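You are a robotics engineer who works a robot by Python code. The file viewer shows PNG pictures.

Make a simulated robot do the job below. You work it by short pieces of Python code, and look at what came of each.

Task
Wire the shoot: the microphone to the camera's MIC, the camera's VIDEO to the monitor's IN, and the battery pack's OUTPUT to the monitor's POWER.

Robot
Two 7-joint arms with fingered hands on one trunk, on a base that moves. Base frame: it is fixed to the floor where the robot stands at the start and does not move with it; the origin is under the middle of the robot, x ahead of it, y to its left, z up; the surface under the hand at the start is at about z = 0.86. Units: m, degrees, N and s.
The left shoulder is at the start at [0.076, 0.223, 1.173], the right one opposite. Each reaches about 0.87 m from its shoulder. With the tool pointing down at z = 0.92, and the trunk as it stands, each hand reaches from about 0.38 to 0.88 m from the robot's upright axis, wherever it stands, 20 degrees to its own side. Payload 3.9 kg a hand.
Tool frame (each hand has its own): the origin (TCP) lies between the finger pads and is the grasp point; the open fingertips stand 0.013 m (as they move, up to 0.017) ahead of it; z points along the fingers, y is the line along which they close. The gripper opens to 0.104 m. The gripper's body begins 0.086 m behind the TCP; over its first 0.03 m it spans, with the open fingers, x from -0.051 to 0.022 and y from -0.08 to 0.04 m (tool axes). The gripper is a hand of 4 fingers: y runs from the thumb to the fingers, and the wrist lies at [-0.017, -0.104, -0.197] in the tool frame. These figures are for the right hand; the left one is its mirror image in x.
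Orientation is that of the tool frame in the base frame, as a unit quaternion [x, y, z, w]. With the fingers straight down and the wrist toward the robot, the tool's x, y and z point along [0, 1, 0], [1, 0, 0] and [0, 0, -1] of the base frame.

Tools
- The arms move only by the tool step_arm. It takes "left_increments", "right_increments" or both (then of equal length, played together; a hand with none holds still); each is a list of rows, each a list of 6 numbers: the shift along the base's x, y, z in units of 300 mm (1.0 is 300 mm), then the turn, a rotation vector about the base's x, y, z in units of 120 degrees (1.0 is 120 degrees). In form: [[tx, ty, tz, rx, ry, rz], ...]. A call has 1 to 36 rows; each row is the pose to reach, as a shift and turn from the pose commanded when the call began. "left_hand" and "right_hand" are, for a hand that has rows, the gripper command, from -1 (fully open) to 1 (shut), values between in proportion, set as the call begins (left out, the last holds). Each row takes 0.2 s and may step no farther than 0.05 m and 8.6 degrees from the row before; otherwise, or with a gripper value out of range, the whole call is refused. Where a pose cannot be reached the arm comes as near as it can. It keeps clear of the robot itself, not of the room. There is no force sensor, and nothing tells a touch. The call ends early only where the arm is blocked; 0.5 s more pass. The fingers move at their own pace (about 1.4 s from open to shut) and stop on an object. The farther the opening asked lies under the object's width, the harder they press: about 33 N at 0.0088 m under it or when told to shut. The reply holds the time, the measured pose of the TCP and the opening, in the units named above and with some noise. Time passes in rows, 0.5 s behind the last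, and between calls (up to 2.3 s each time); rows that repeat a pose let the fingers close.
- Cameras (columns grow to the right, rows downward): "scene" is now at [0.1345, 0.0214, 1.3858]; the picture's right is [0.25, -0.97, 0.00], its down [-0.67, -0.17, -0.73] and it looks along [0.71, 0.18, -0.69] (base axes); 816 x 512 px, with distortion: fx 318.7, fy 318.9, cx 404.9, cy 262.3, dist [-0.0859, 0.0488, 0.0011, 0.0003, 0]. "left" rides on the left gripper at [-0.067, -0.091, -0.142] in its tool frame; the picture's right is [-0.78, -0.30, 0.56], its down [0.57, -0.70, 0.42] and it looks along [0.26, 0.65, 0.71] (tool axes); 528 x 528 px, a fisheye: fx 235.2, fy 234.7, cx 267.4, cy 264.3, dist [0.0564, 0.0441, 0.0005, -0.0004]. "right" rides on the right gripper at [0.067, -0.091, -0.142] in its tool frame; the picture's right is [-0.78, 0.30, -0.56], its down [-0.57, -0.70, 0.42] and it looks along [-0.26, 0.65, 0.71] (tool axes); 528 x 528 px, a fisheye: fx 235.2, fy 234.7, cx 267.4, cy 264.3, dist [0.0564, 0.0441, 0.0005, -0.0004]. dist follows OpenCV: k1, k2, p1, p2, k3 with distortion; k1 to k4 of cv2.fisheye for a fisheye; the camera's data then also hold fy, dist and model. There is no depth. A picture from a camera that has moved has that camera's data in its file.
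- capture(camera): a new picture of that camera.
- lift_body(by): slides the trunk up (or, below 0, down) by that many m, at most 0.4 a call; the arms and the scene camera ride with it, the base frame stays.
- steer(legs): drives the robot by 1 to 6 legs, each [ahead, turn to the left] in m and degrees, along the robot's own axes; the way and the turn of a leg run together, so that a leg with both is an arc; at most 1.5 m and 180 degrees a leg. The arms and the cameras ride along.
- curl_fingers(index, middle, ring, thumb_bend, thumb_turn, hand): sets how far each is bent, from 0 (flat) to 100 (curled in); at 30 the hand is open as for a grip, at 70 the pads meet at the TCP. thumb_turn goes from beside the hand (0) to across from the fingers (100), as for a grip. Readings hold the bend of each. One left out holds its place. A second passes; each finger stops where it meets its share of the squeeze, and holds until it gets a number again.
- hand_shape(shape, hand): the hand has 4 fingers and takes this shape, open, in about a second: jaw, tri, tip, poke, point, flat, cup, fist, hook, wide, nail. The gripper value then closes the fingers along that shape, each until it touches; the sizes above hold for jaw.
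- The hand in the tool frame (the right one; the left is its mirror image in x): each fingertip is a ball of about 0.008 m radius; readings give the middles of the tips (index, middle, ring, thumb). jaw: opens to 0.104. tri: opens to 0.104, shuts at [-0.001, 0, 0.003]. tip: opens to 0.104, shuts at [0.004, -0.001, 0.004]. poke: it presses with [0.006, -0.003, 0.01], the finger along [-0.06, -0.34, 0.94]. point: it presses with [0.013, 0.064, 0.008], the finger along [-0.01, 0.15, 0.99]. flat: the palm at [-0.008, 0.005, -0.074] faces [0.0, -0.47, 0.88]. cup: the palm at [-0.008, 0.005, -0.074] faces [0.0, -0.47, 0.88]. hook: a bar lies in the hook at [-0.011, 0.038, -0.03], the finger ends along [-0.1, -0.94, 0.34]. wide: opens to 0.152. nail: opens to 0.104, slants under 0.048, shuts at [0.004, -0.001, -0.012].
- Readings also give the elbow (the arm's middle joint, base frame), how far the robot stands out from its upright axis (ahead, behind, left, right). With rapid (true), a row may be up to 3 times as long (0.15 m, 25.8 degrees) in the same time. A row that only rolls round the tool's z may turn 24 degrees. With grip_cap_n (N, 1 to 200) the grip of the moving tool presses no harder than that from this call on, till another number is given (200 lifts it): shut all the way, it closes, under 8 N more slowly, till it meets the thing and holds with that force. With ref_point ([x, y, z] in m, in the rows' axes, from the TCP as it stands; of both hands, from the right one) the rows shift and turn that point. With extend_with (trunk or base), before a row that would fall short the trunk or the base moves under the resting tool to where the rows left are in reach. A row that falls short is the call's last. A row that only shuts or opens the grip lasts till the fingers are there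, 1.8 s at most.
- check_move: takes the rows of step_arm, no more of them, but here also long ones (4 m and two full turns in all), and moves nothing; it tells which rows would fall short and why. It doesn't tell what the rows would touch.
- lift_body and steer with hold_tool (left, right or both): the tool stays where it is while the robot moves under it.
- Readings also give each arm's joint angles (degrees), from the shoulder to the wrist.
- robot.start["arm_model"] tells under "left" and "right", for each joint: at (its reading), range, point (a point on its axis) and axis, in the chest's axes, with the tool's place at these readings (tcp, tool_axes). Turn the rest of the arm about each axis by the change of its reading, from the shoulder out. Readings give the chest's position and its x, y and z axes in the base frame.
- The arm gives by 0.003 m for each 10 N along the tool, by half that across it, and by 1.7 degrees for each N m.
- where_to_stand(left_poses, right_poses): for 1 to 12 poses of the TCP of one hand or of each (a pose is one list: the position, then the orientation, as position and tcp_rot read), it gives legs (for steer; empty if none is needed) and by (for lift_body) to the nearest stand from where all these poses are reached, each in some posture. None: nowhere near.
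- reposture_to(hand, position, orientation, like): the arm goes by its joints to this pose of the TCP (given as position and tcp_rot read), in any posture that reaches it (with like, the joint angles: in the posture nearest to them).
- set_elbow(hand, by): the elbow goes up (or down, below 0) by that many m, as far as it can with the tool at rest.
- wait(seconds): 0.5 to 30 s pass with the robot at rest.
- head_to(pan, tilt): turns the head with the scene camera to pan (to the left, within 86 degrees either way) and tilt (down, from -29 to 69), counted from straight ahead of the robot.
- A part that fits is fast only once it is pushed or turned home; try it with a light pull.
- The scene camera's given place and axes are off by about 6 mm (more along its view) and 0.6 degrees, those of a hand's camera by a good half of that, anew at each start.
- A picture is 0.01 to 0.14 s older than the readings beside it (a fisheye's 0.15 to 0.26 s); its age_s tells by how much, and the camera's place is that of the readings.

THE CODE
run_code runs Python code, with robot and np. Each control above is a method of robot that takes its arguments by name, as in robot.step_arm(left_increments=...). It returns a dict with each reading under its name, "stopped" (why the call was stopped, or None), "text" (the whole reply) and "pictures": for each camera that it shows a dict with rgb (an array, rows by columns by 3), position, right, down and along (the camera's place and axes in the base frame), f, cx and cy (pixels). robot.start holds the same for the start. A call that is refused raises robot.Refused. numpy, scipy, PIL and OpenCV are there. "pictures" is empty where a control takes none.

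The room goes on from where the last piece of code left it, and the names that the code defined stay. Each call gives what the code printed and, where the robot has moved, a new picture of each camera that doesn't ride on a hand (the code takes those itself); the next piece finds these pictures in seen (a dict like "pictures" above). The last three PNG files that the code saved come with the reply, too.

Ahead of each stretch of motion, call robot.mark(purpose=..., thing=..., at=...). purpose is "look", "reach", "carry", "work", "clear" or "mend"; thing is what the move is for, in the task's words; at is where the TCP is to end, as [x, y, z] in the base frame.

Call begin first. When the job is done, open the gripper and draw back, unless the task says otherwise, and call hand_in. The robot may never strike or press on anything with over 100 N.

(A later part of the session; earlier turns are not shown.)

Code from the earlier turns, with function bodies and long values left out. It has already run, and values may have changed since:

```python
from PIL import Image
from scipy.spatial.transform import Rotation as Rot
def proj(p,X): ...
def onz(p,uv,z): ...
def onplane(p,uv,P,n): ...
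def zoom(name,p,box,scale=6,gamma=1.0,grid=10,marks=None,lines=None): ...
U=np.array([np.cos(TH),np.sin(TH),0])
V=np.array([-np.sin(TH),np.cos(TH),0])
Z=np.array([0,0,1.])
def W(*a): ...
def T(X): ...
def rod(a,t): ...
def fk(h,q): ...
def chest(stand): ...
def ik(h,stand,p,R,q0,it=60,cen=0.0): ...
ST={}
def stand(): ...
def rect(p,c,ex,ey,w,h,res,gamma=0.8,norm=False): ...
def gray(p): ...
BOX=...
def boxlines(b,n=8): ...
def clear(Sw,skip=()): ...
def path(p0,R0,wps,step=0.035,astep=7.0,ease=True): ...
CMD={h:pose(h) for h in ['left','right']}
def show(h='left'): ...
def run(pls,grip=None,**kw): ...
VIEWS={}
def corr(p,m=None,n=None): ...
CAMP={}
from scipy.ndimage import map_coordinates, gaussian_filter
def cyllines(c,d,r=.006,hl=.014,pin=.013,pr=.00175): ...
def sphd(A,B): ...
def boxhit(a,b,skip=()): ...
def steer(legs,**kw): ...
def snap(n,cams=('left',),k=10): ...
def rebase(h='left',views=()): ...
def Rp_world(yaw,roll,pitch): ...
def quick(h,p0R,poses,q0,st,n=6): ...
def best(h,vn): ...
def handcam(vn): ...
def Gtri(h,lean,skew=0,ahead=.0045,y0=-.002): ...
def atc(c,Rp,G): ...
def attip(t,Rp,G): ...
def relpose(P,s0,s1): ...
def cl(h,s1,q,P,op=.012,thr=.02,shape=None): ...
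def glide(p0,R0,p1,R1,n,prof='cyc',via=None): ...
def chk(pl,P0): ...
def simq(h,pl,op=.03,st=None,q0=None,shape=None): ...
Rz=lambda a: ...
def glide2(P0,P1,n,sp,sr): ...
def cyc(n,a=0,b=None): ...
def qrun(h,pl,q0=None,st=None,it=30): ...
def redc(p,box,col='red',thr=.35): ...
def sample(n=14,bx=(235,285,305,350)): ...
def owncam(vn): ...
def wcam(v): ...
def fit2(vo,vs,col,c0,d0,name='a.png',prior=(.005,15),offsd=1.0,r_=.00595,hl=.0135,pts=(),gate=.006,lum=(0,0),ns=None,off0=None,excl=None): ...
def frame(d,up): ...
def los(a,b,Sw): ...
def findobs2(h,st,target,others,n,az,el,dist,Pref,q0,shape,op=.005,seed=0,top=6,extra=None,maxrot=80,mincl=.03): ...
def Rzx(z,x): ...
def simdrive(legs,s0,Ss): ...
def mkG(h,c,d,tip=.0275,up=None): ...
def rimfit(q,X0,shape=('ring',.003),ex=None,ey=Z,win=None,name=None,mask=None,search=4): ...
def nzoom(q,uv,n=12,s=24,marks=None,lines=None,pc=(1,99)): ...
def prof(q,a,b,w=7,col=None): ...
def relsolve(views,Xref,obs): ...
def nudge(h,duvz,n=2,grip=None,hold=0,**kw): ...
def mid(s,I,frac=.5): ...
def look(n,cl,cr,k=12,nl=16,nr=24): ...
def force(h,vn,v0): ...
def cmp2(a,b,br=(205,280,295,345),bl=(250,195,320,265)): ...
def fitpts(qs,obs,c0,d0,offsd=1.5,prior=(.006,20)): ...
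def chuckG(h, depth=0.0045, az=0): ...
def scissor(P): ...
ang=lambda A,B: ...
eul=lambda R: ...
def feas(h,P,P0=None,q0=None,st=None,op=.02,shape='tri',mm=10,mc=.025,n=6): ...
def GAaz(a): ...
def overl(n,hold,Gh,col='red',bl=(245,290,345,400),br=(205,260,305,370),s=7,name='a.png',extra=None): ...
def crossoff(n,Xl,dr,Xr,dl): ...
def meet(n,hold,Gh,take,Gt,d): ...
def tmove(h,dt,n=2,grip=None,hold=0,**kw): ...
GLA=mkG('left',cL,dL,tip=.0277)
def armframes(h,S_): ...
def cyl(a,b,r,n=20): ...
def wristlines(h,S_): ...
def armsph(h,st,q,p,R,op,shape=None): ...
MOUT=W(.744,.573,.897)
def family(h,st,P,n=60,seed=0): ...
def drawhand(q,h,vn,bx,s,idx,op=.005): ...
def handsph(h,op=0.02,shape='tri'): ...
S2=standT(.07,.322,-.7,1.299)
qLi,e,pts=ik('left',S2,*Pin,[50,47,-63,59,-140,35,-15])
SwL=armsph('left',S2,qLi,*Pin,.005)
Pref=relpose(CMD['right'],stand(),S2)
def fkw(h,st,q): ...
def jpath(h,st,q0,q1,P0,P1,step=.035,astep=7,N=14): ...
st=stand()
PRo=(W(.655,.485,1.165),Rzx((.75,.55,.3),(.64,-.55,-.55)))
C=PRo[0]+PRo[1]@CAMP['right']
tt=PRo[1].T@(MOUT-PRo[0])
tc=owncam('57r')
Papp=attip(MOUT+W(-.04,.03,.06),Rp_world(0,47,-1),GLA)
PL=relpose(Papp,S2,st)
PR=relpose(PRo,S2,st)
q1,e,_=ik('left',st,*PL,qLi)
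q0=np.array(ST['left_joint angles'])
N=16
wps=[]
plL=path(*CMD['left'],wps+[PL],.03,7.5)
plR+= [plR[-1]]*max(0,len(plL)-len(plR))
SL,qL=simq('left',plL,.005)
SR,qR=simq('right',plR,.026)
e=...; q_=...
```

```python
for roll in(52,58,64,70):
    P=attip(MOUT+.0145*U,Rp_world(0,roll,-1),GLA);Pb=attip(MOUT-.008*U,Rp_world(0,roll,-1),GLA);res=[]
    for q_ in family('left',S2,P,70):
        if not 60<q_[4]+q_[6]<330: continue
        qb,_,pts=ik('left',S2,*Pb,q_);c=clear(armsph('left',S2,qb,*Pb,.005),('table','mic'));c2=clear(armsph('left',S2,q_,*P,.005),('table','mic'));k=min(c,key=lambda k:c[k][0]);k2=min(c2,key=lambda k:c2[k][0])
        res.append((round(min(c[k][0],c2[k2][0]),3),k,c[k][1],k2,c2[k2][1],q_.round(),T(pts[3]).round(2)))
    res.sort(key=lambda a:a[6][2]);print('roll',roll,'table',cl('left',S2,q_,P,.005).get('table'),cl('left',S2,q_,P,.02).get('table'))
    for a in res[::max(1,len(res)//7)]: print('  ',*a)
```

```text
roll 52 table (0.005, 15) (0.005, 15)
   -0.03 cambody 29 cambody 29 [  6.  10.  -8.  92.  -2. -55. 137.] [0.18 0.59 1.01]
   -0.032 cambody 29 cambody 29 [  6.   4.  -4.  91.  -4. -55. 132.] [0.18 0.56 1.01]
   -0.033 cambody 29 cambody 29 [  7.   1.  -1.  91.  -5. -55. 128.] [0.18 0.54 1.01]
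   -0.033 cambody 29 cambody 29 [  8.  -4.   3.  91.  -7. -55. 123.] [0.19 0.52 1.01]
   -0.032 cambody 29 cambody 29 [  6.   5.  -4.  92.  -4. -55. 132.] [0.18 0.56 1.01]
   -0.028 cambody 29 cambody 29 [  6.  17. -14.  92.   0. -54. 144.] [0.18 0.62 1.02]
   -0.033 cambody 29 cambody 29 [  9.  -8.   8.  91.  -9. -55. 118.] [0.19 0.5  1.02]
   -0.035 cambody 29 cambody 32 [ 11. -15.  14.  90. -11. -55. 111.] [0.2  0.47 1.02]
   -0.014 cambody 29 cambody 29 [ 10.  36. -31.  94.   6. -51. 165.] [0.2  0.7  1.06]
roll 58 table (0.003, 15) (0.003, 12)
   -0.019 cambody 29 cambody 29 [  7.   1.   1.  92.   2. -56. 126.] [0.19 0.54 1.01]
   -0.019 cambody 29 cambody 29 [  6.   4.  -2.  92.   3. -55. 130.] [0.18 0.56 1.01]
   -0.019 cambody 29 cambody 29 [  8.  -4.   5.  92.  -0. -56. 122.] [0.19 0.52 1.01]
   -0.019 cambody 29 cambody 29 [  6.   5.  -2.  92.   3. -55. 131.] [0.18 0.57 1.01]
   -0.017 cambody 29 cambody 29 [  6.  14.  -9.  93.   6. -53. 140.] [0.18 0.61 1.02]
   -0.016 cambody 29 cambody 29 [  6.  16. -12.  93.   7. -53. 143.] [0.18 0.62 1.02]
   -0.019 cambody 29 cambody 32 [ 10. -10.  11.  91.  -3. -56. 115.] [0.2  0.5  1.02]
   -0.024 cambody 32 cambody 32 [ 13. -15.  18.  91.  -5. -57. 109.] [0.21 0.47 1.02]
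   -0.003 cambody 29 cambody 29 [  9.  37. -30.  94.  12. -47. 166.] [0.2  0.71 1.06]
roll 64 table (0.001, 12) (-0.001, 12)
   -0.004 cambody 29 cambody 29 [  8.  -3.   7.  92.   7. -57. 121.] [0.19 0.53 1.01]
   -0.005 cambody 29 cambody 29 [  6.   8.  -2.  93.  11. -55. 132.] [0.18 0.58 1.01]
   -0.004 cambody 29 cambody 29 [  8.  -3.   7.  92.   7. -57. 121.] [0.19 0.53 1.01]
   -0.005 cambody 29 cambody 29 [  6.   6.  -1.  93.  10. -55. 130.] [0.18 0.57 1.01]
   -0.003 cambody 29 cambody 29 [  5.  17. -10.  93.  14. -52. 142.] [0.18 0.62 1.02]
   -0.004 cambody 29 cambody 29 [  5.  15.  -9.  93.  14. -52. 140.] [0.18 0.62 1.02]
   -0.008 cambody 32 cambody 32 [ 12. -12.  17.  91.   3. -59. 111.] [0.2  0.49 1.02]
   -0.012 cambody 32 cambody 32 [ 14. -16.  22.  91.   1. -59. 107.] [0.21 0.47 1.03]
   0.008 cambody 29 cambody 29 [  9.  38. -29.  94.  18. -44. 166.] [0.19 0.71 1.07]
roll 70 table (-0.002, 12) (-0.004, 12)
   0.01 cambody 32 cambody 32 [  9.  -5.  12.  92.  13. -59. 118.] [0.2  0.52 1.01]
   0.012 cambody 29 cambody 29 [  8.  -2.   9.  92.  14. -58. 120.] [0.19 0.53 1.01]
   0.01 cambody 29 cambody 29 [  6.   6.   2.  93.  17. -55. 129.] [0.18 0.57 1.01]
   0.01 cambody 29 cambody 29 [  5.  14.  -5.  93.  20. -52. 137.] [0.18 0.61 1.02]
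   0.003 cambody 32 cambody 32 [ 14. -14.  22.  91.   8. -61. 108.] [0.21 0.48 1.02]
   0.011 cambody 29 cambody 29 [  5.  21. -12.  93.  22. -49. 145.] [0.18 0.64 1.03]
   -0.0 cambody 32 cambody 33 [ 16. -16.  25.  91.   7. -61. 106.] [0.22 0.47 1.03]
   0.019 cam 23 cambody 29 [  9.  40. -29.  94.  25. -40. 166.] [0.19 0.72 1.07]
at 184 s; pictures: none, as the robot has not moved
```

```python
for le,sk in((28,0),(34,-2),(40,-4),(44,-6)):
  g_=Gtri('left',le,skew=sk,ahead=.004)
  for roll in(52,60,66):
    P=attip(MOUT+.0145*U,Rp_world(0,roll,0),g_);Pb=attip(MOUT-.01*U,Rp_world(0,roll,0),g_);res=[]
    for q_ in family('left',S2,P,40):
        if not 60<q_[4]+q_[6]<330 or q_[1]<15: continue
        qb,_,pts=ik('left',S2,*Pb,q_);c=clear(armsph('left',S2,qb,*Pb,.005),('table','mic'));k=min(c,key=lambda k:c[k][0])
        res.append((round(c[k][0],3),k,q_.round(),T(pts[3]).round(2)))
    res.sort(key=lambda a:a[3][2]);print(le,sk,'roll',roll,'table',cl('left',S2,q_,P,.005,.05).get('table'),cl('left',S2,q_,P,.02,.05).get('table'))
    for a in (res[:1]+res[len(res)//2:len(res)//2+1]+res[-1:]): print('     ',*a)
```

```text
28 0 roll 52 table (0.014, 12) (0.009, 10)
      0.045 cambody [ 19.  22.  -8.  85.  31. -76. 122.] [0.25 0.64 1.05]
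      0.044 cambody [ 32.  57. -49.  90.  59. -52. 146.] [0.28 0.77 1.16]
      0.052 cambody [ 54.  66. -83.  92.  69. -36. 157.] [0.31 0.78 1.25]
28 0 roll 60 table (0.008, 12) (0.006, 12)
      0.064 cam [ 18.  26.  -8.  84.  43. -73. 121.] [0.24 0.67 1.05]
      0.064 cam [ 60.  67. -91.  89.  88. -26. 147.] [0.33 0.78 1.28]
      0.019 cabinet [  89.   56. -131.   84.  140.  -11.  118.] [0.4  0.7  1.36]
28 0 roll 66 table (0.003, 12) (0.002, 12)
      0.067 cam [ 18.  30.  -9.  82.  52. -70. 120.] [0.24 0.68 1.06]
      0.049 cabinet [  80.   61. -117.   81.  141.  -17.  110.] [0.38 0.73 1.33]
      0.043 cabinet [  82.   60. -121.   80.  151.  -17.  103.] [0.38 0.73 1.34]
34 -2 roll 52 table (0.012, 12) (0.009, 10)
      0.024 cambody [ 15.  20.  -7.  89.  24. -71. 125.] [0.23 0.63 1.03]
      0.027 cambody [ 20.  46. -32.  92.  42. -58. 145.] [0.24 0.74 1.1 ]
      0.039 cambody [ 38.  63. -64.  94.  51. -41. 164.] [0.28 0.78 1.19]
34 -2 roll 60 table (0.006, 12) (0.005, 12)
      0.046 cambody [ 14.  24.  -8.  88.  36. -68. 125.] [0.22 0.66 1.04]
      0.052 cam [ 44.  67. -74.  93.  63. -29. 162.] [0.29 0.79 1.22]
      0.005 cabinet [  95.   51. -142.   88.  147.    2.  120.] [0.41 0.67 1.37]
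34 -2 roll 66 table (0.002, 12) (0.001, 12)
      0.055 cam [ 14.  28.  -9.  87.  46. -65. 125.] [0.22 0.67 1.05]
      0.032 cabinet [  87.   58. -128.   84.  156.   -6.  103.] [0.39 0.72 1.35]
      0.032 cabinet [  87.   58. -128.   84.  157.   -6.  102.] [0.39 0.72 1.35]
40 -4 roll 52 table (0.011, 12) (0.008, 11)
      0.005 cambody [ 11.  15.  -6.  91.  16. -66. 127.] [0.21 0.61 1.02]
      0.009 cambody [ 13.  34. -22.  93.  27. -59. 143.] [0.21 0.7  1.06]
      0.026 cambody [ 25.  57. -50.  95.  36. -46. 166.] [0.25 0.77 1.15]
40 -4 roll 60 table (0.005, 12) (0.003, 12)
      0.028 cambody [ 11.  20.  -7.  91.  28. -64. 128.] [0.21 0.64 1.03]
      0.033 cambody [ 15.  44. -29.  93.  40. -50. 149.] [0.22 0.73 1.09]
      0.04 cam [ 27.  60. -53.  95.  45. -37. 166.] [0.25 0.78 1.16]
40 -4 roll 66 table (0.001, 12) (-0.001, 12)
      0.044 cam [ 11.  24.  -8.  90.  37. -61. 129.] [0.21 0.66 1.04]
      0.044 cam [ 30.  63. -58.  94.  53. -29. 165.] [0.25 0.78 1.18]
      0.02 cabinet [  91.   54. -137.   90.  150.    8.  118.] [0.41 0.69 1.36]
44 -6 roll 52 table (0.01, 15) (0.008, 11)
      -0.003 cambody [ 10.  26. -17.  93.  17. -58. 141.] [0.2  0.66 1.04]
      0.016 cambody [ 19.  51. -43.  95.  26. -47. 167.] [0.23 0.75 1.12]
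      0.016 cambody [ 19.  51. -43.  95.  26. -47. 167.] [0.23 0.75 1.12]
44 -6 roll 60 table (0.004, 12) (0.003, 12)
      0.015 cambody [  9.  16.  -6.  92.  21. -60. 129.] [0.2  0.62 1.02]
      0.019 cambody [ 10.  33. -20.  93.  29. -53. 145.] [0.2  0.69 1.06]
      0.032 cam [ 19.  54. -44.  95.  34. -40. 167.] [0.23 0.76 1.13]
44 -6 roll 66 table (0.0, 12) (-0.001, 12)
      0.031 cambody [  9.  20.  -7.  92.  30. -58. 131.] [0.19 0.64 1.03]
      0.035 cam [ 20.  56. -46.  94.  41. -34. 167.] [0.23 0.77 1.14]
      0.018 cabinet [  93.   50. -141.   91.  157.   15.  115.] [0.41 0.68 1.36]
at 184 s; pictures: none, as the robot has not moved
```

```python
q=handcam('37r');zoom('a.png',q,(40,250,220,340),8,.5,marks=proj(q,[W(.431,.559,.933),W(.431,.559,.861),W(.585,.559,.933),W(.431,.562,.936),W(.585,.562,.936)]))
for uv in[(152,319.8),(57,273.5)]: print([T(onz(q,uv,z)[0]).round(4) for z in(.931,.935)])
print(T(onz(q,(192,307.5),.861)[0]).round(4),T(onz(q,(192,307.5),.864)[0]).round(4))
tipT=W(.455,.553,.9385)
P0=attip(tipT,Rp_world(-90,0,0),GLA);piv=tipT+W(0,.031,0)
def pivot(P,piv,axis,deg): Rr=rod(axis,np.radians(deg));return piv+Rr@(P[0]-piv),Rr@P[1]
P1=pivot(P0,piv,U,24);print(T(P1[1]@GLA['Rp'][:,0]).round(2))
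plL=path(*CMD['left'],[(P0[0]+W(0,.012,.04),P0[1]),P0,P1],.03)
PR=relpose(PRo,S2,st);plR=path(*CMD['right'],[(CMD['right'][0]+W(.005,-.04,.04),CMD['right'][1]),(PR[0]+[0,0,.012],PR[1])]);print(len(plL),len(plR))
n=max(len(plL),len(plR));SL,qL=simq('left',plL+[plL[-1]]*(n-len(plL)),.005);SR,qR=simq('right',plR+[plR[-1]]*(n-len(plR)),.026)
print(np.round([sphd(a,b) for a,b in zip(SL,SR)],3))
```

```text
[array([0.4308, 0.5613, 0.931 ]), array([0.4277, 0.5594, 0.935 ])]
[array([0.5865, 0.5595, 0.931 ]), array([0.5796, 0.5576, 0.935 ])]
[0.431  0.5616 0.861 ] [0.4294 0.5606 0.864 ]
[ 0.   -0.91 -0.41]
11 18
left 18 rows err 0.0000 margin 35 q [ 12.  89. -54. 108. -25.   8. 131.] elbow [0.09 0.83 1.28] {'cam': (0.012, 9, 0)}
right 18 rows err 0.0000 margin 33 q [  45.   27.  -44.   98. -131.   29.   38.] elbow [0.27 0.02 1.13] {}
[0.057 0.108 0.137 0.158 0.175 0.184 0.175 0.163 0.153 0.149 0.149 0.149
 0.149 0.151 0.153 0.149 0.148 0.147]
at 184 s; pictures: a.png
```

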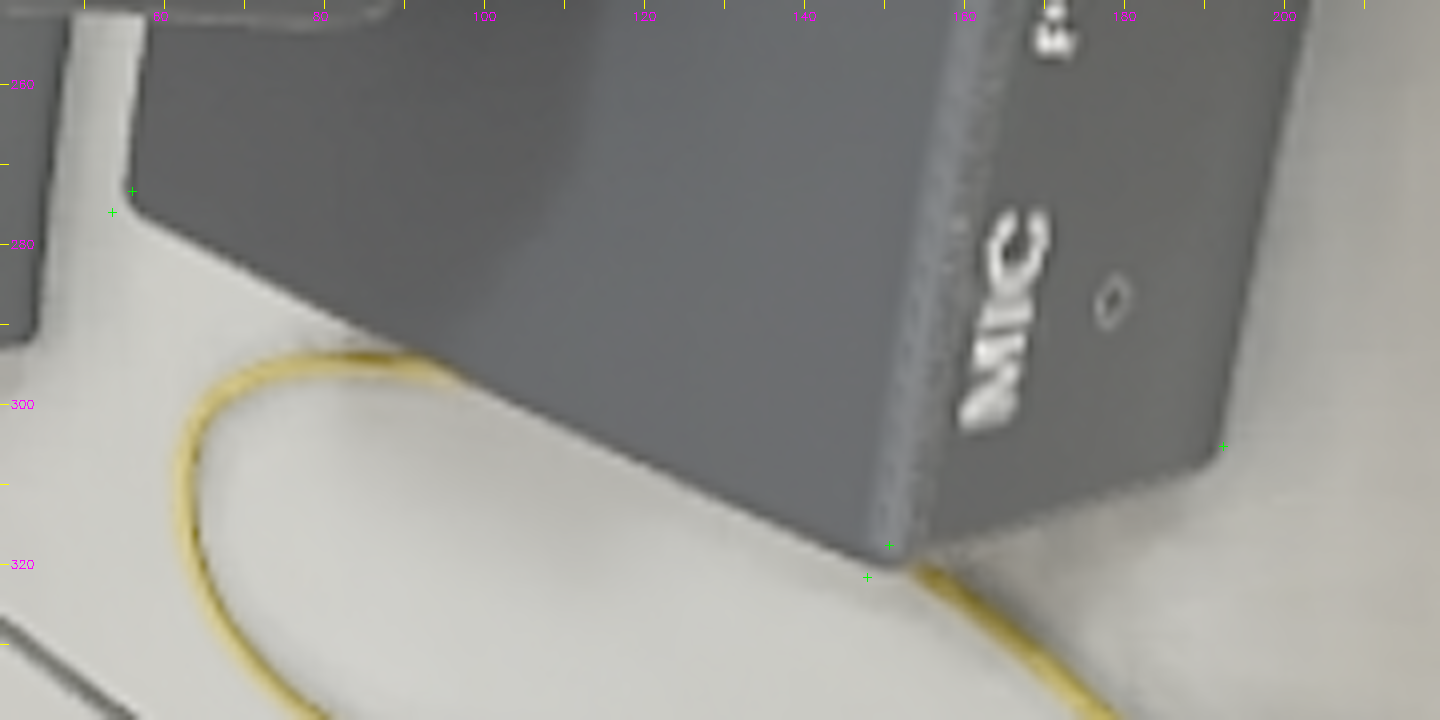

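```python
tipT=W(.458,.551,.939);P0=attip(tipT,Rp_world(-90,0,0),GLA)
plL=path(*CMD['left'],[(P0[0]+W(0,.012,.04),P0[1]),P0],.028)
robot.mark(purpose='mend',thing='red audio plug, set its tilt in the left hand',at=P0[0].tolist())
r=run({'left':plL,'right':plR});print(ST['left_fingertips'])
snap('58',('right','left','scene'),10)
q=handcam('58l');t,R=best('left','58l')
A=zoom(None,q,(235,255,345,355),8,.55,lines=[proj(q,l) for l in boxlines(BOX['cam'])]+[proj(owncam('58l'),l) for l in cyllines(GLA['c'],GLA['Rp'][:,0],hl=.0135,pin=.014)])
q=corr(VIEWS['58s']);u,v=proj(q,tipT)[0].astype(int);B=zoom(None,q,(u-40,v-30,u+20,v+20),16,.6)
Image.fromarray(np.hstack([A,B])).save('a.png')
```

```text
left t 187.6 uvz [0.4578 0.5824 0.9422] err mm [-1.  -2.1  1.1] rot err [0.16 0.14 0.15] open 0.0063 q [-2.9, 73.1, -37.4, 95.4, -9.6, 28.9, 118.2] elbow [0.06 0.82 1.2 ] chest z 1.2989
right t 187.6 uvz [0.5531 0.4866 1.1779] err mm [ 0.8 -1.2  1. ] rot err [-0.13  0.04 -0.28] open 0.0272 q [44.5, 26.4, -44.2, 98.0, -131.3, 29.6, 37.5] elbow [0.27 0.02 1.13] chest z 1.2989
["left joints allow a turn about the tool's z of: [330.0, -40.0]", "right joints allow a turn about the tool's z of: [10.0, -30.0]"]
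[[-0.0084, 0.0092, 0.0019], [0.0106, 0.0103, 0.0043], [0.0305, -0.004, -0.0639], [0.0004, -0.0088, 0.0027]]
at 188 s; pictures: scene, a.png
```

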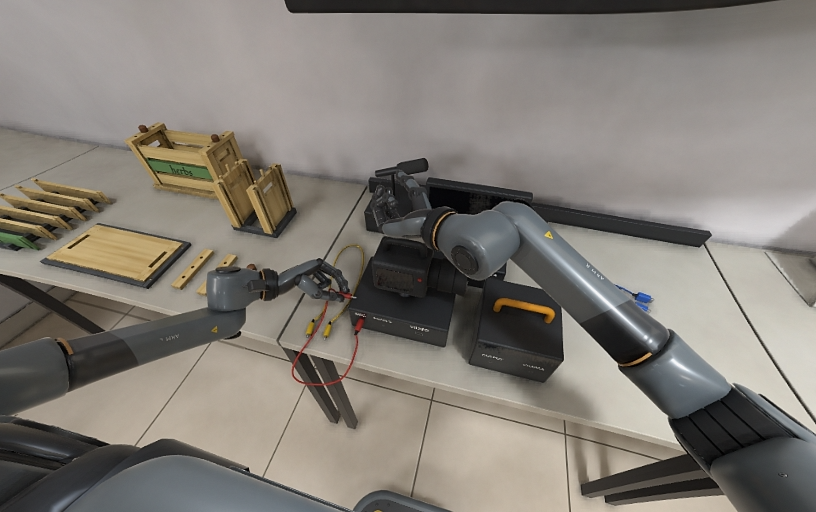

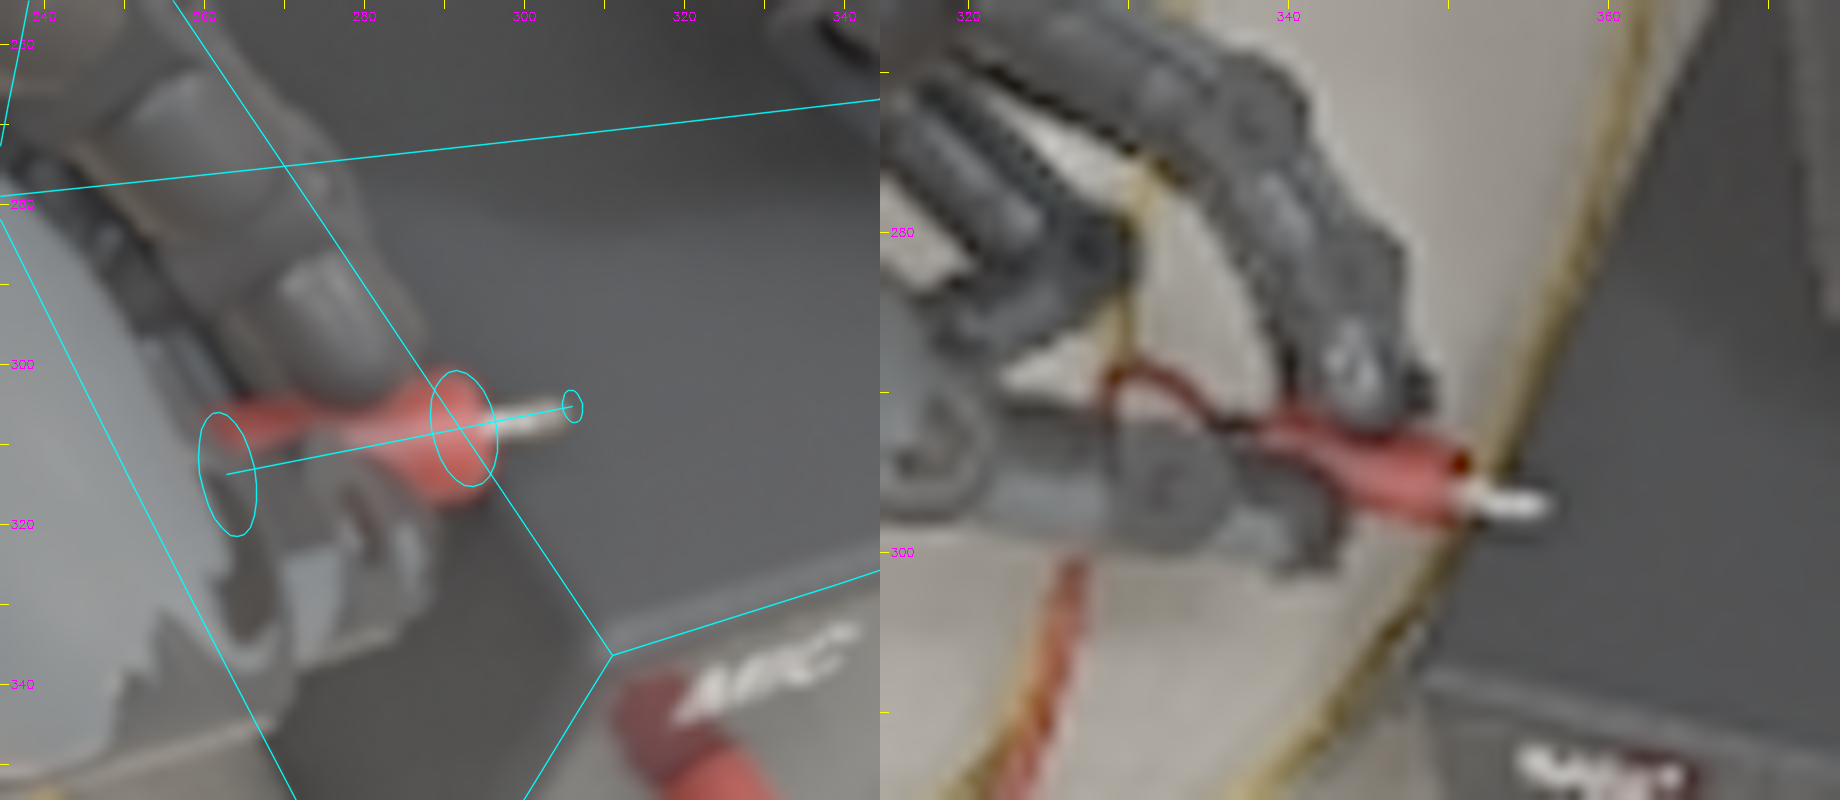

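```python
P0=CMD['left'];piv=P0[0]+P0[1]@np.array([.001,0,.003])
pl=[P0]
for a in np.linspace(0,1,8)[1:]:
    P=pivot(P0,piv,U,26*a);pl.append((P[0]+W(0,.0005,-.004)*min(1,a*2.5),P[1]))
r=run({'left':pl},{'left':1},grip_cap_n=8);print(ST['left_fingertips'],ST['left_bend'])
snap('59',('left','scene'),10)
q=handcam('59l');g28=Gtri('left',30,skew=-4,ahead=.003,y0=0)
A=zoom(None,q,(235,255,345,355),8,.55,lines=[proj(owncam('59l'),l) for l in cyllines(g28['c'],g28['Rp'][:,0],hl=.0135,pin=.014)])
q=corr(VIEWS['59s']);B=zoom(None,q,(u-40,v-30,u+20,v+20),16,.6)
Image.fromarray(np.hstack([A,B])).save('a.png')
```

```text
left t 189.6 uvz [0.4575 0.5821 0.9385] err mm [-1.3 -1.6  0.9] rot err [ 0.03 -0.18  0.07] open 0.0077 q [17.7, 90.1, -60.6, 108.7, -24.9, 5.0, 131.2] elbow [0.1  0.83 1.28] chest z 1.2991
["left joints allow a turn about the tool's z of: [340.0, 0.0]"]
[[-0.009, 0.0143, 0.0047], [0.0106, 0.0103, 0.0043], [0.0305, -0.004, -0.0639], [0.0008, -0.0121, 0.0025]] [65.0, 69.0, 100.0, 68.0, 100.0]
at 190 s; pictures: scene, a.png
```

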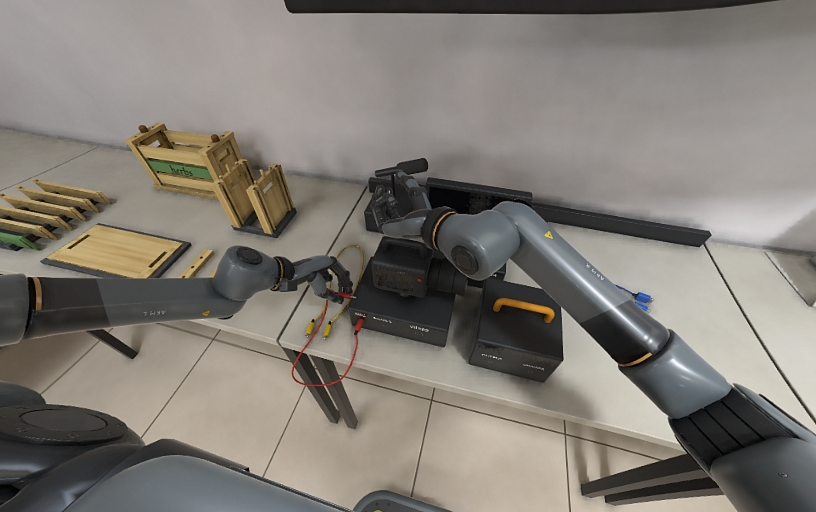

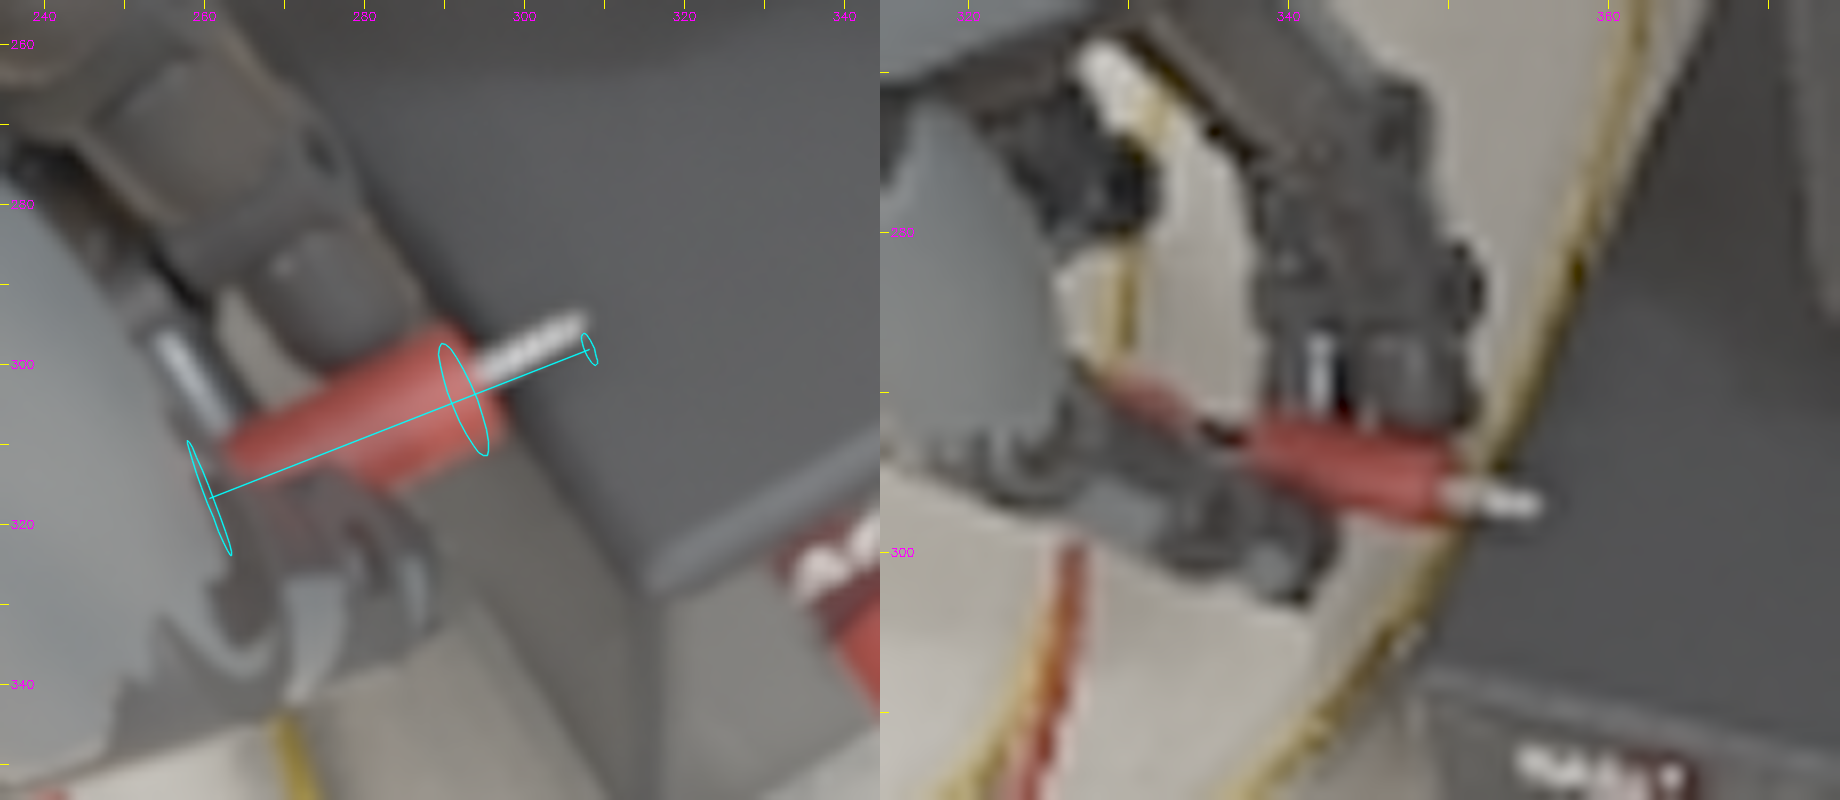

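```python
P0=CMD['left'];pl=[P0,P0]+[(P0[0]+W(0,.003*k,.005*k),P0[1]) for k in(1,3,6,8)]
r=run({'left':pl},{'left':1},grip_cap_n=20);print(ST['left_fingertips'],ST['left_bend'])
snap('60',('left','scene'),12)
t,R=best('left','60l')
cL,dL=fit2('60l',['60s'],'red',g28['c']+[0,.001,0],g28['Rp'][:,0]+[0,.08,0],gate=.003,offsd=1.5,prior=(.0015,8));print('lean',np.degrees(np.arcsin(dL[2])))
```

```text
left t 191.3 uvz [0.4582 0.6056 0.9796] err mm [-0.6 -2.1  2. ] rot err [ 0.03 -0.18  0.07] open 0.0079 q [14.0, 97.3, -54.3, 111.4, -20.3, 9.1, 130.5] elbow [0.08 0.83 1.32] chest z 1.2995
["left joints allow a turn about the tool's z of: [330.0, 0.0]"]
[[-0.0081, 0.0126, 0.002], [0.0107, 0.009, 0.0025], [0.0305, -0.004, -0.0639], [0.0018, -0.0097, 0.0033]] [67.0, 70.0, 100.0, 68.0, 100.0]
c [-0.0018  0.0014  0.0066] d [-0.815  0.151  0.559] off [0.5 0.2] | world c [0.4592 0.6013 0.9736] d [ 0.022 -0.992 -0.123]
lean 34.002402545013744
at 191 s; pictures: scene, a.png
```

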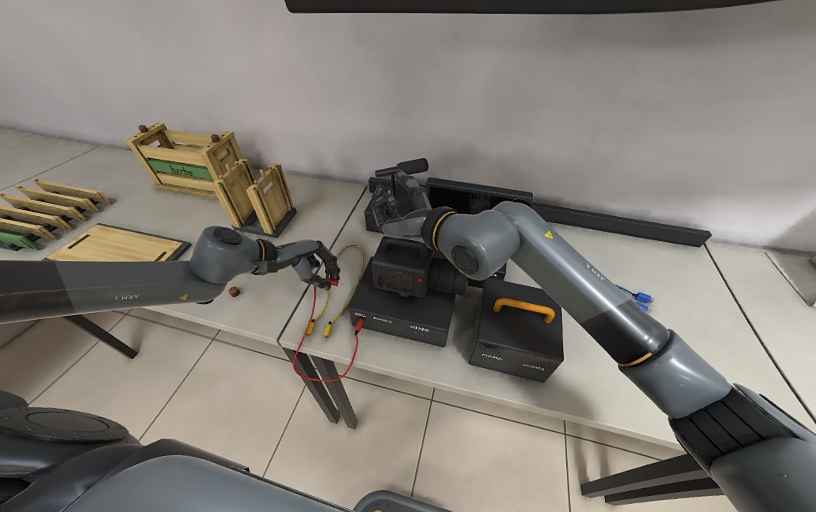

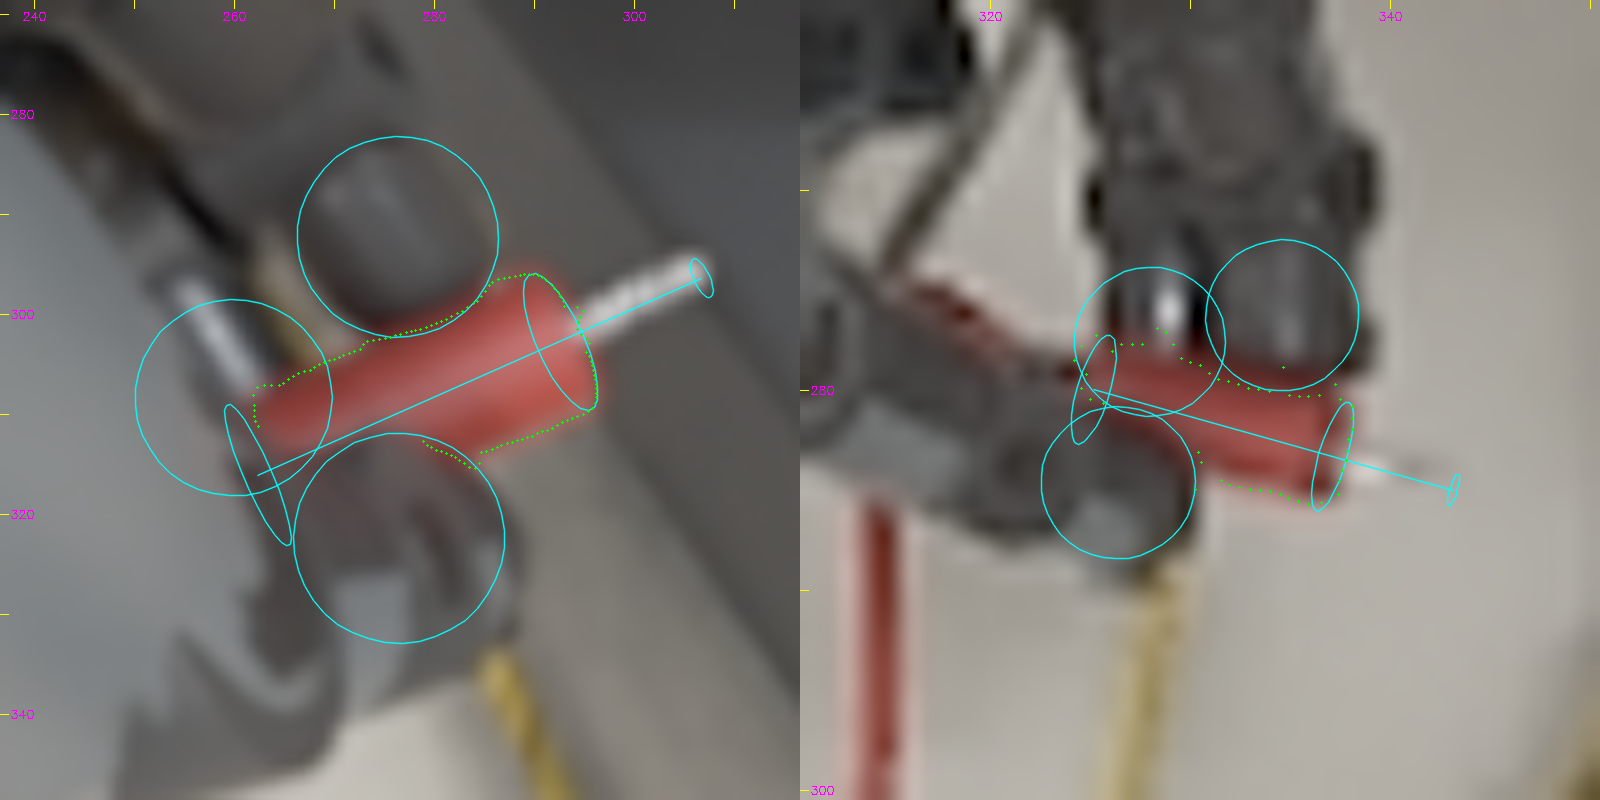

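```python
GLA=mkG('left',cL,dL,tip=.0277);st=stand()
RM=Rp_world(0,56,0)
Papp=attip(MOUT+W(-.035,.015,.04),RM,GLA);PL=relpose(Papp,S2,st)
Rmid=Rot.from_rotvec(Rot.from_matrix(PL[1]@CMD['left'][1].T).as_rotvec()*.5).as_matrix()@CMD['left'][1]
plL=path(*CMD['left'],[((CMD['left'][0]+PL[0])/2+W(0,.03,.01),Rmid),PL])
SL,qL=simq('left',plL,.005)
for du in(.0145,0,-.015):
    P=attip(MOUT+du*U,RM,GLA);q_,e,m=quick('left',Papp,[P],qL,S2,6);print(du,q_.round(),e,cl('left',S2,q_,P,.005,.035),cl('left',S2,q_,P,.02,.012))
SwL=armsph('left',S2,q_,*attip(MOUT,RM,GLA),.005)
PRn=relpose(CMD['right'],st,S2);C=PRn[0]+PRn[1]@CAMP['right'];print('los',los(C,MOUT,SwL).round(3),los(C,MOUT-.016*U,SwL).round(3),'gap',sphd(SwL,armsph('right',S2,ST['right_joint angles'],*PRn,.026)).round(3))
simdrive([[.1,0]],st,[SL[-1],armsph('right',st,ST['right_joint angles'],*CMD['right'],.026)])
```

```text
left 17 rows err 0.0000 margin 16 q [ 15.  67. -40. 109.  43. -45. 156.] elbow [0.12 0.8  1.18] {'cam': (0.022, 16, 5)}
0.0145 [ 26.  58. -50.  94.  44. -41. 155.] 5.823934964630367e-07 {'mic': (0.001, 0), 'table': (0.013, 12)} {'mic': (-0.0, 0), 'table': (0.01, 11)}
0 [ 23.  59. -48.  98.  42. -42. 155.] 2.4868174133882185e-07 {'mic': (0.016, 0), 'table': (0.013, 12)} {'table': (0.01, 11)}
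-0.015 [ 19.  60. -45. 101.  40. -43. 156.] 1.1402954897558617e-07 {'mic': (0.031, 0), 'table': (0.013, 12)} {'table': (0.01, 11)}
los 0.018 0.004 gap 0.115
-> [0.068 0.321] -0.4
{'cam': (0.022, 0, 5), 'cambody': (0.064, 0, 29), 'camhandle': (0.033, 1, 4), 'screen': (0.059, 1, 2), 'mic': (0.055, 0, 0), 'table': (0.053, 0, 12)}
at 191 s; pictures: none, as the robot has not moved
```

```python
robot.mark(purpose='carry',thing='red audio plug to the microphone\'s OUT',at=Papp[0].tolist())
r=run({'left':plL})
r=steer([[.1,0]]);show('right');print(ST['left_fingertips'])
snap('61',('right','left','scene'),14)
rebase('left',['61l']);rebase('right',['61r'])
Image.fromarray(np.hstack([VIEWS['61l']['rgb'],VIEWS['61r']['rgb']])).resize((1584,792),Image.BICUBIC).save('b.png')
ql=handcam('61l');qr=handcam('61r')
ul=rimfit(ql,MOUT,search=5);ur=rimfit(qr,MOUT,search=4)
Image.fromarray(np.hstack([nzoom(ql,ul+[-15,10],40,10,marks=[ul]),nzoom(qr,ur+[10,0],40,10,marks=[ur])])).save('a.png')
```

```text
left t 195.1 uvz [0.5712 0.5922 0.9414] err mm [-0.8 -1.7  0.6] rot err [0.   0.16 0.2 ] open 0.0069 q [24.3, 74.2, -53.9, 110.0, 43.2, -38.3, 165.0] elbow [0.14 0.81 1.23] chest z 1.3034
["left joints allow a turn about the tool's z of: [360.0, -110.0]"]
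base [0.0692 0.3206] -0.7999999999999989
left t 196.9 uvz [0.6728 0.5917 0.9419] err mm [-1.6  1.9  1.1] rot err [-0.11  0.16  0.22] open 0.0069 q [24.2, 74.2, -53.9, 110.0, 43.1, -38.1, 165.0] elbow [0.24 0.81 1.22] chest z 1.3027
right t 196.9 uvz [0.6543 0.4859 1.1779] err mm [-0.   2.1  1. ] rot err [-0.08  0.09  0.01] open 0.0272 q [44.2, 26.3, -44.4, 97.9, -131.5, 29.3, 37.4] elbow [0.37 0.02 1.13] chest z 1.3027
[[-0.0085, 0.0126, 0.0038], [0.0107, 0.009, 0.0025], [0.0305, -0.004, -0.0639], [-0.0001, -0.0107, 0.0035]]
rebase [-1.6  1.7  1.6] [-0.12  0.05  0.22]
rebase [-1.4  2.4  1.1] [-0.03 -0.02 -0.  ]
left rim [322.62 292.81] off [0.18 4.76] blur 3.00 scale 0.86 amp 24.1 rms 2.03
right rim [223.51 118.8 ] off [2.78 2.37] blur 0.55 scale 1.01 amp 3.4 rms 0.49
at 197 s; pictures: scene, b.png, a.png
```

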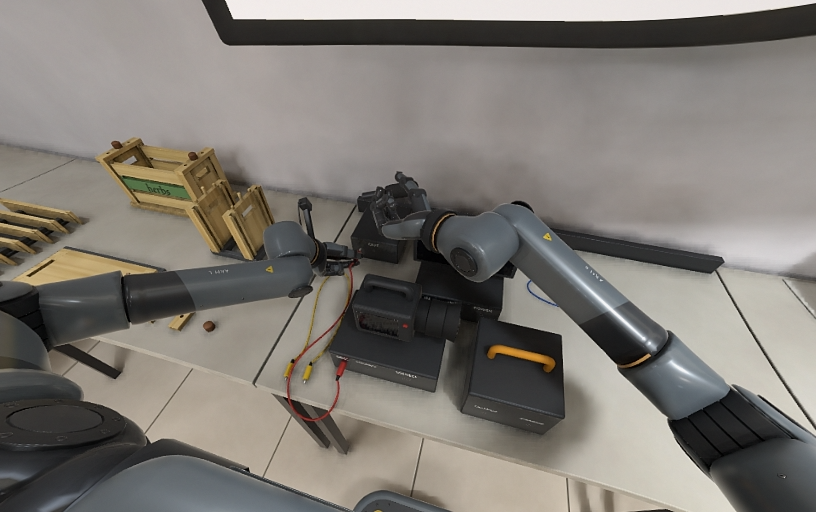

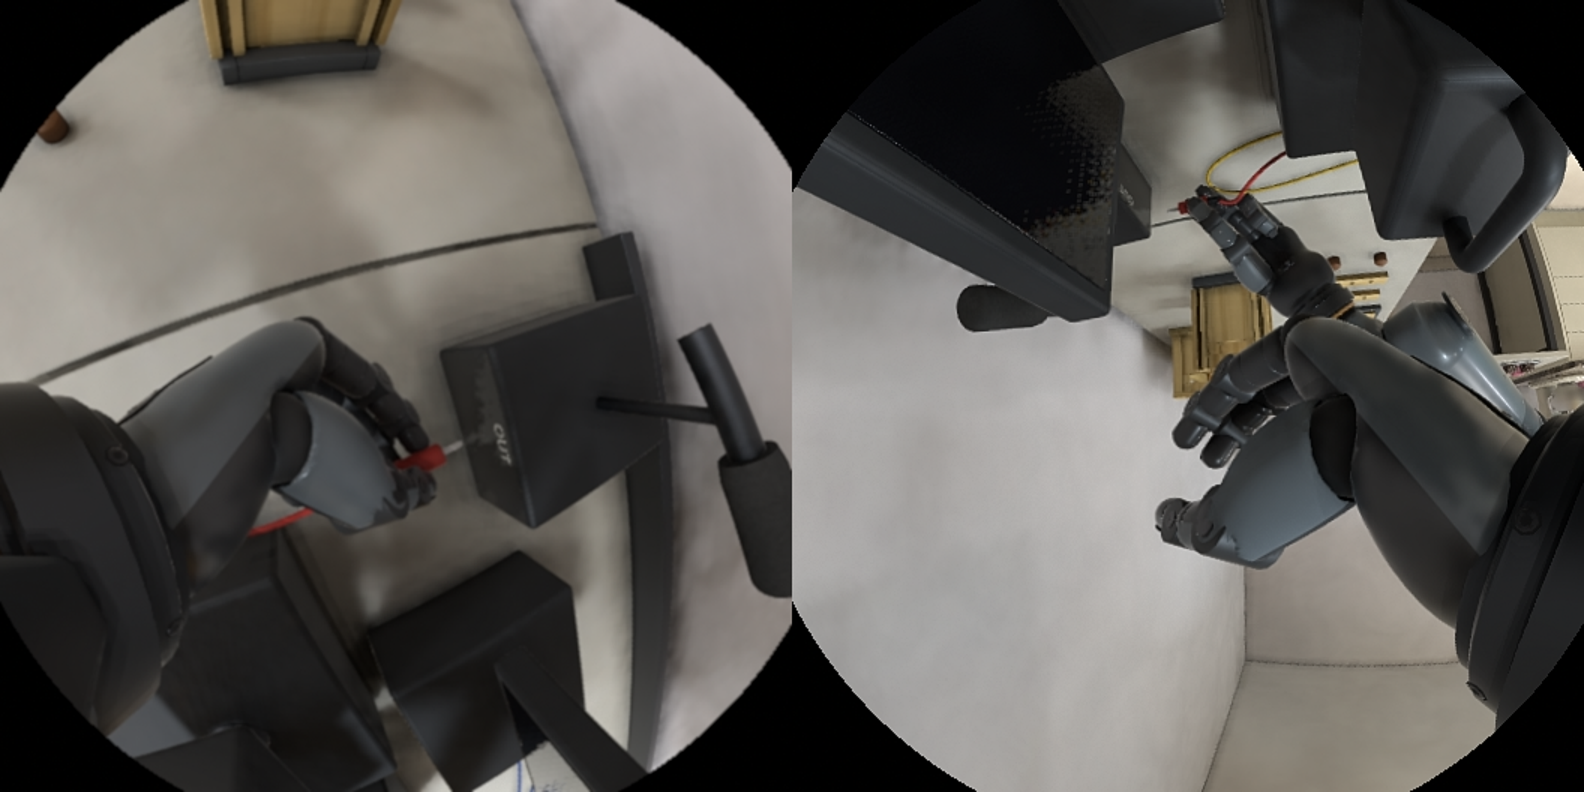

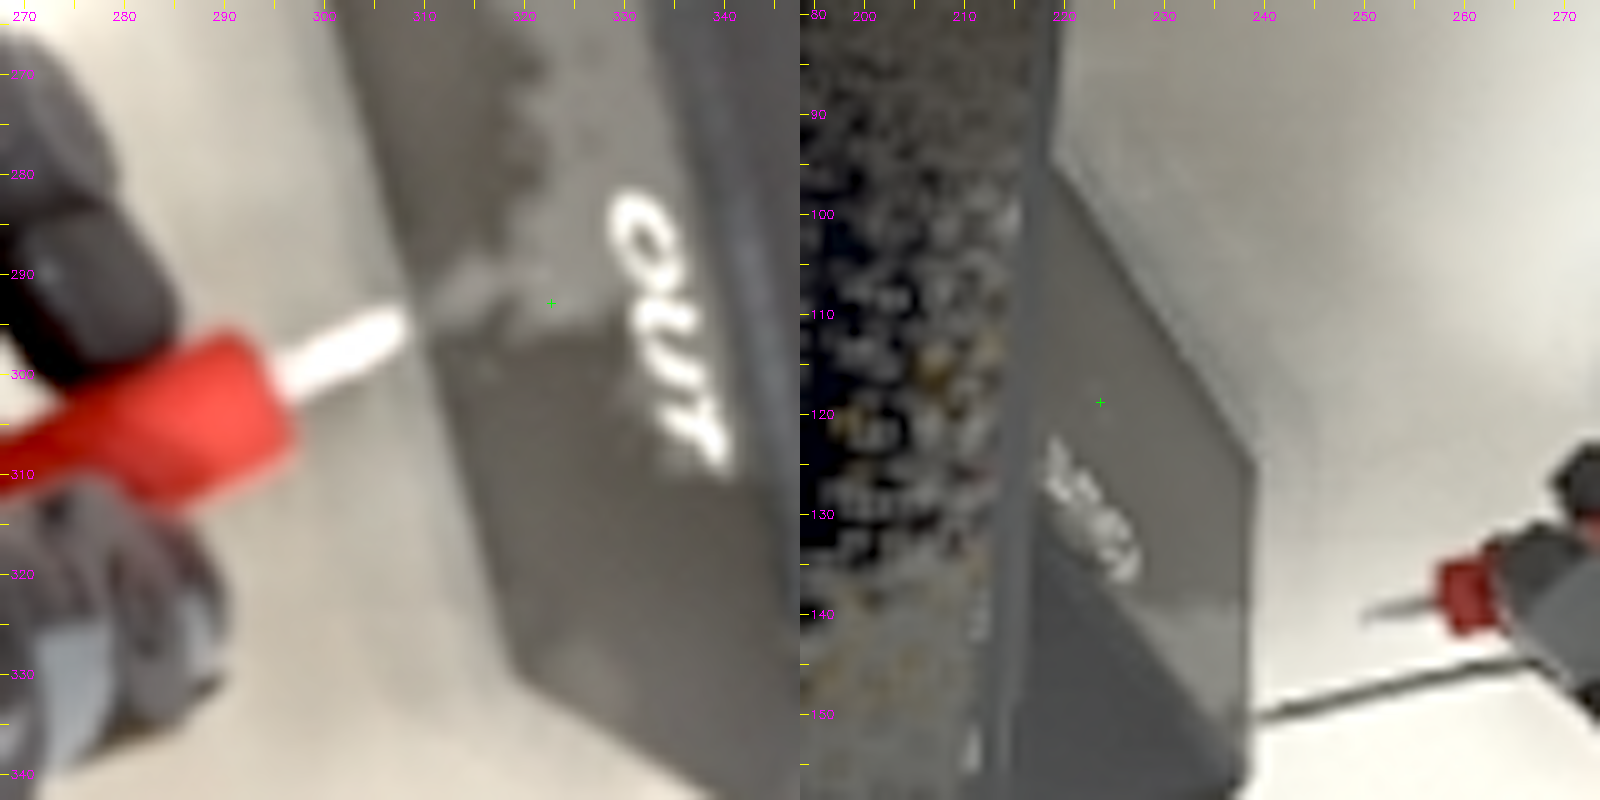

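```python
def labelc(q,X0,w=.036,h=.018,res=.0002,ex=None):
    ex=-V if ex is None else ex
    xs=np.arange(-w/2,w/2,res);ys=np.arange(-h/2,h/2,res);X,Y=np.meshgrid(xs,ys);Pw=X0+X.ravel()[:,None]*ex+Y.ravel()[:,None]*Z
    uv=proj(q,Pw);I=map_coordinates(gray(q),[uv[:,1],uv[:,0]],order=3).reshape(X.shape);bg=np.percentile(I,30);w_=np.clip(I-bg-.15*(I.max()-bg),0,None)
    return X0+(w_*X).sum()/w_.sum()*ex+(w_*Y).sum()/w_.sum()*Z
ims=[];offs=[]
for v in['46r','47r','48r','49r','50r','52r','53r','54r','55r','57r']:
    q=handcam(v);uo=rimfit(q,MOUT,search=3);S_=onplane(q,uo,MOUT,U)[0];c=S_+.02*Z
    for i in range(3): c=labelc(q,c)
    offs.append(T(c-S_)*1e3);print(v,T(S_).round(4),offs[-1].round(2))
    ims.append(rect(q,S_+.01*Z,-V,Z,.05,.05,.0001,1,norm=(1,99.5)).astype(float))
print(np.mean(offs,0).round(2),np.std(offs,0).round(2))
M=np.mean(ims,0);A=np.clip(255*(M/255)**.5,0,255).astype(np.uint8)
B=rect(ql,MOUT+.01*Z,-V,Z,.05,.05,.0001,.7,norm=(1,90));C=rect(qr,MOUT+.01*Z,-V,Z,.05,.05,.0001,.7,norm=(10,80))
Image.fromarray(np.hstack([A,B,C])).save('a.png')
```

```text
right rim [179.79 247.43] off [-1.04  0.5 ] blur 0.47 scale 0.98 amp 16.0 rms 1.08
46r [0.744  0.5748 0.8994] [-0.    0.93 21.18]
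right rim [184.56 238.19] off [-1.04 -0.31] blur 0.46 scale 1.10 amp 14.8 rms 1.01
47r [0.744  0.5731 0.9002] [-0.    0.86 21.53]
right rim [186.2  237.08] off [-1.    0.26] blur 0.51 scale 0.88 amp 16.1 rms 1.67
48r [0.744  0.5743 0.8994] [ 0.    1.47 21.97]
right rim [186.63 237.15] off [-0.39  0.24] blur 0.28 scale 1.07 amp 12.3 rms 1.48
49r [0.744  0.5738 0.8978] [-0.    1.22 22.91]
right rim [186.25 236.95] off [-0.99  0.19] blur 0.48 scale 0.84 amp 15.0 rms 1.57
50r [0.744  0.5741 0.8995] [-0.    1.22 22.07]
right rim [187.08 235.91] off [-0.49 -0.13] blur 0.41 scale 1.00 amp 14.3 rms 1.57
52r [0.744  0.5731 0.8985] [ 0.    0.48 22.2 ]
right rim [174.55 123.63] off [0.53 0.39] blur 0.55 scale 0.94 amp 13.5 rms 1.52
53r [0.744  0.5728 0.8952] [-0.    0.68 22.2 ]
right rim [174.44 123.76] off [0.43 0.52] blur 0.52 scale 0.92 amp 14.6 rms 1.79
54r [0.744  0.5731 0.8951] [ 0.    0.52 22.2 ]
right rim [174.54 123.61] off [0.55 0.35] blur 0.55 scale 0.94 amp 15.9 rms 1.85
55r [0.744  0.5728 0.8952] [ 0.    0.9  22.18]
right rim [173.12 139.67] off [-0.21 -0.48] blur 0.59 scale 1.00 amp 12.6 rms 1.41
57r [0.744  0.5725 0.8986] [ 0.    1.55 21.97]
[ 0.    0.98 22.04] [0.   0.35 0.43]
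at 197 s; pictures: a.png
```

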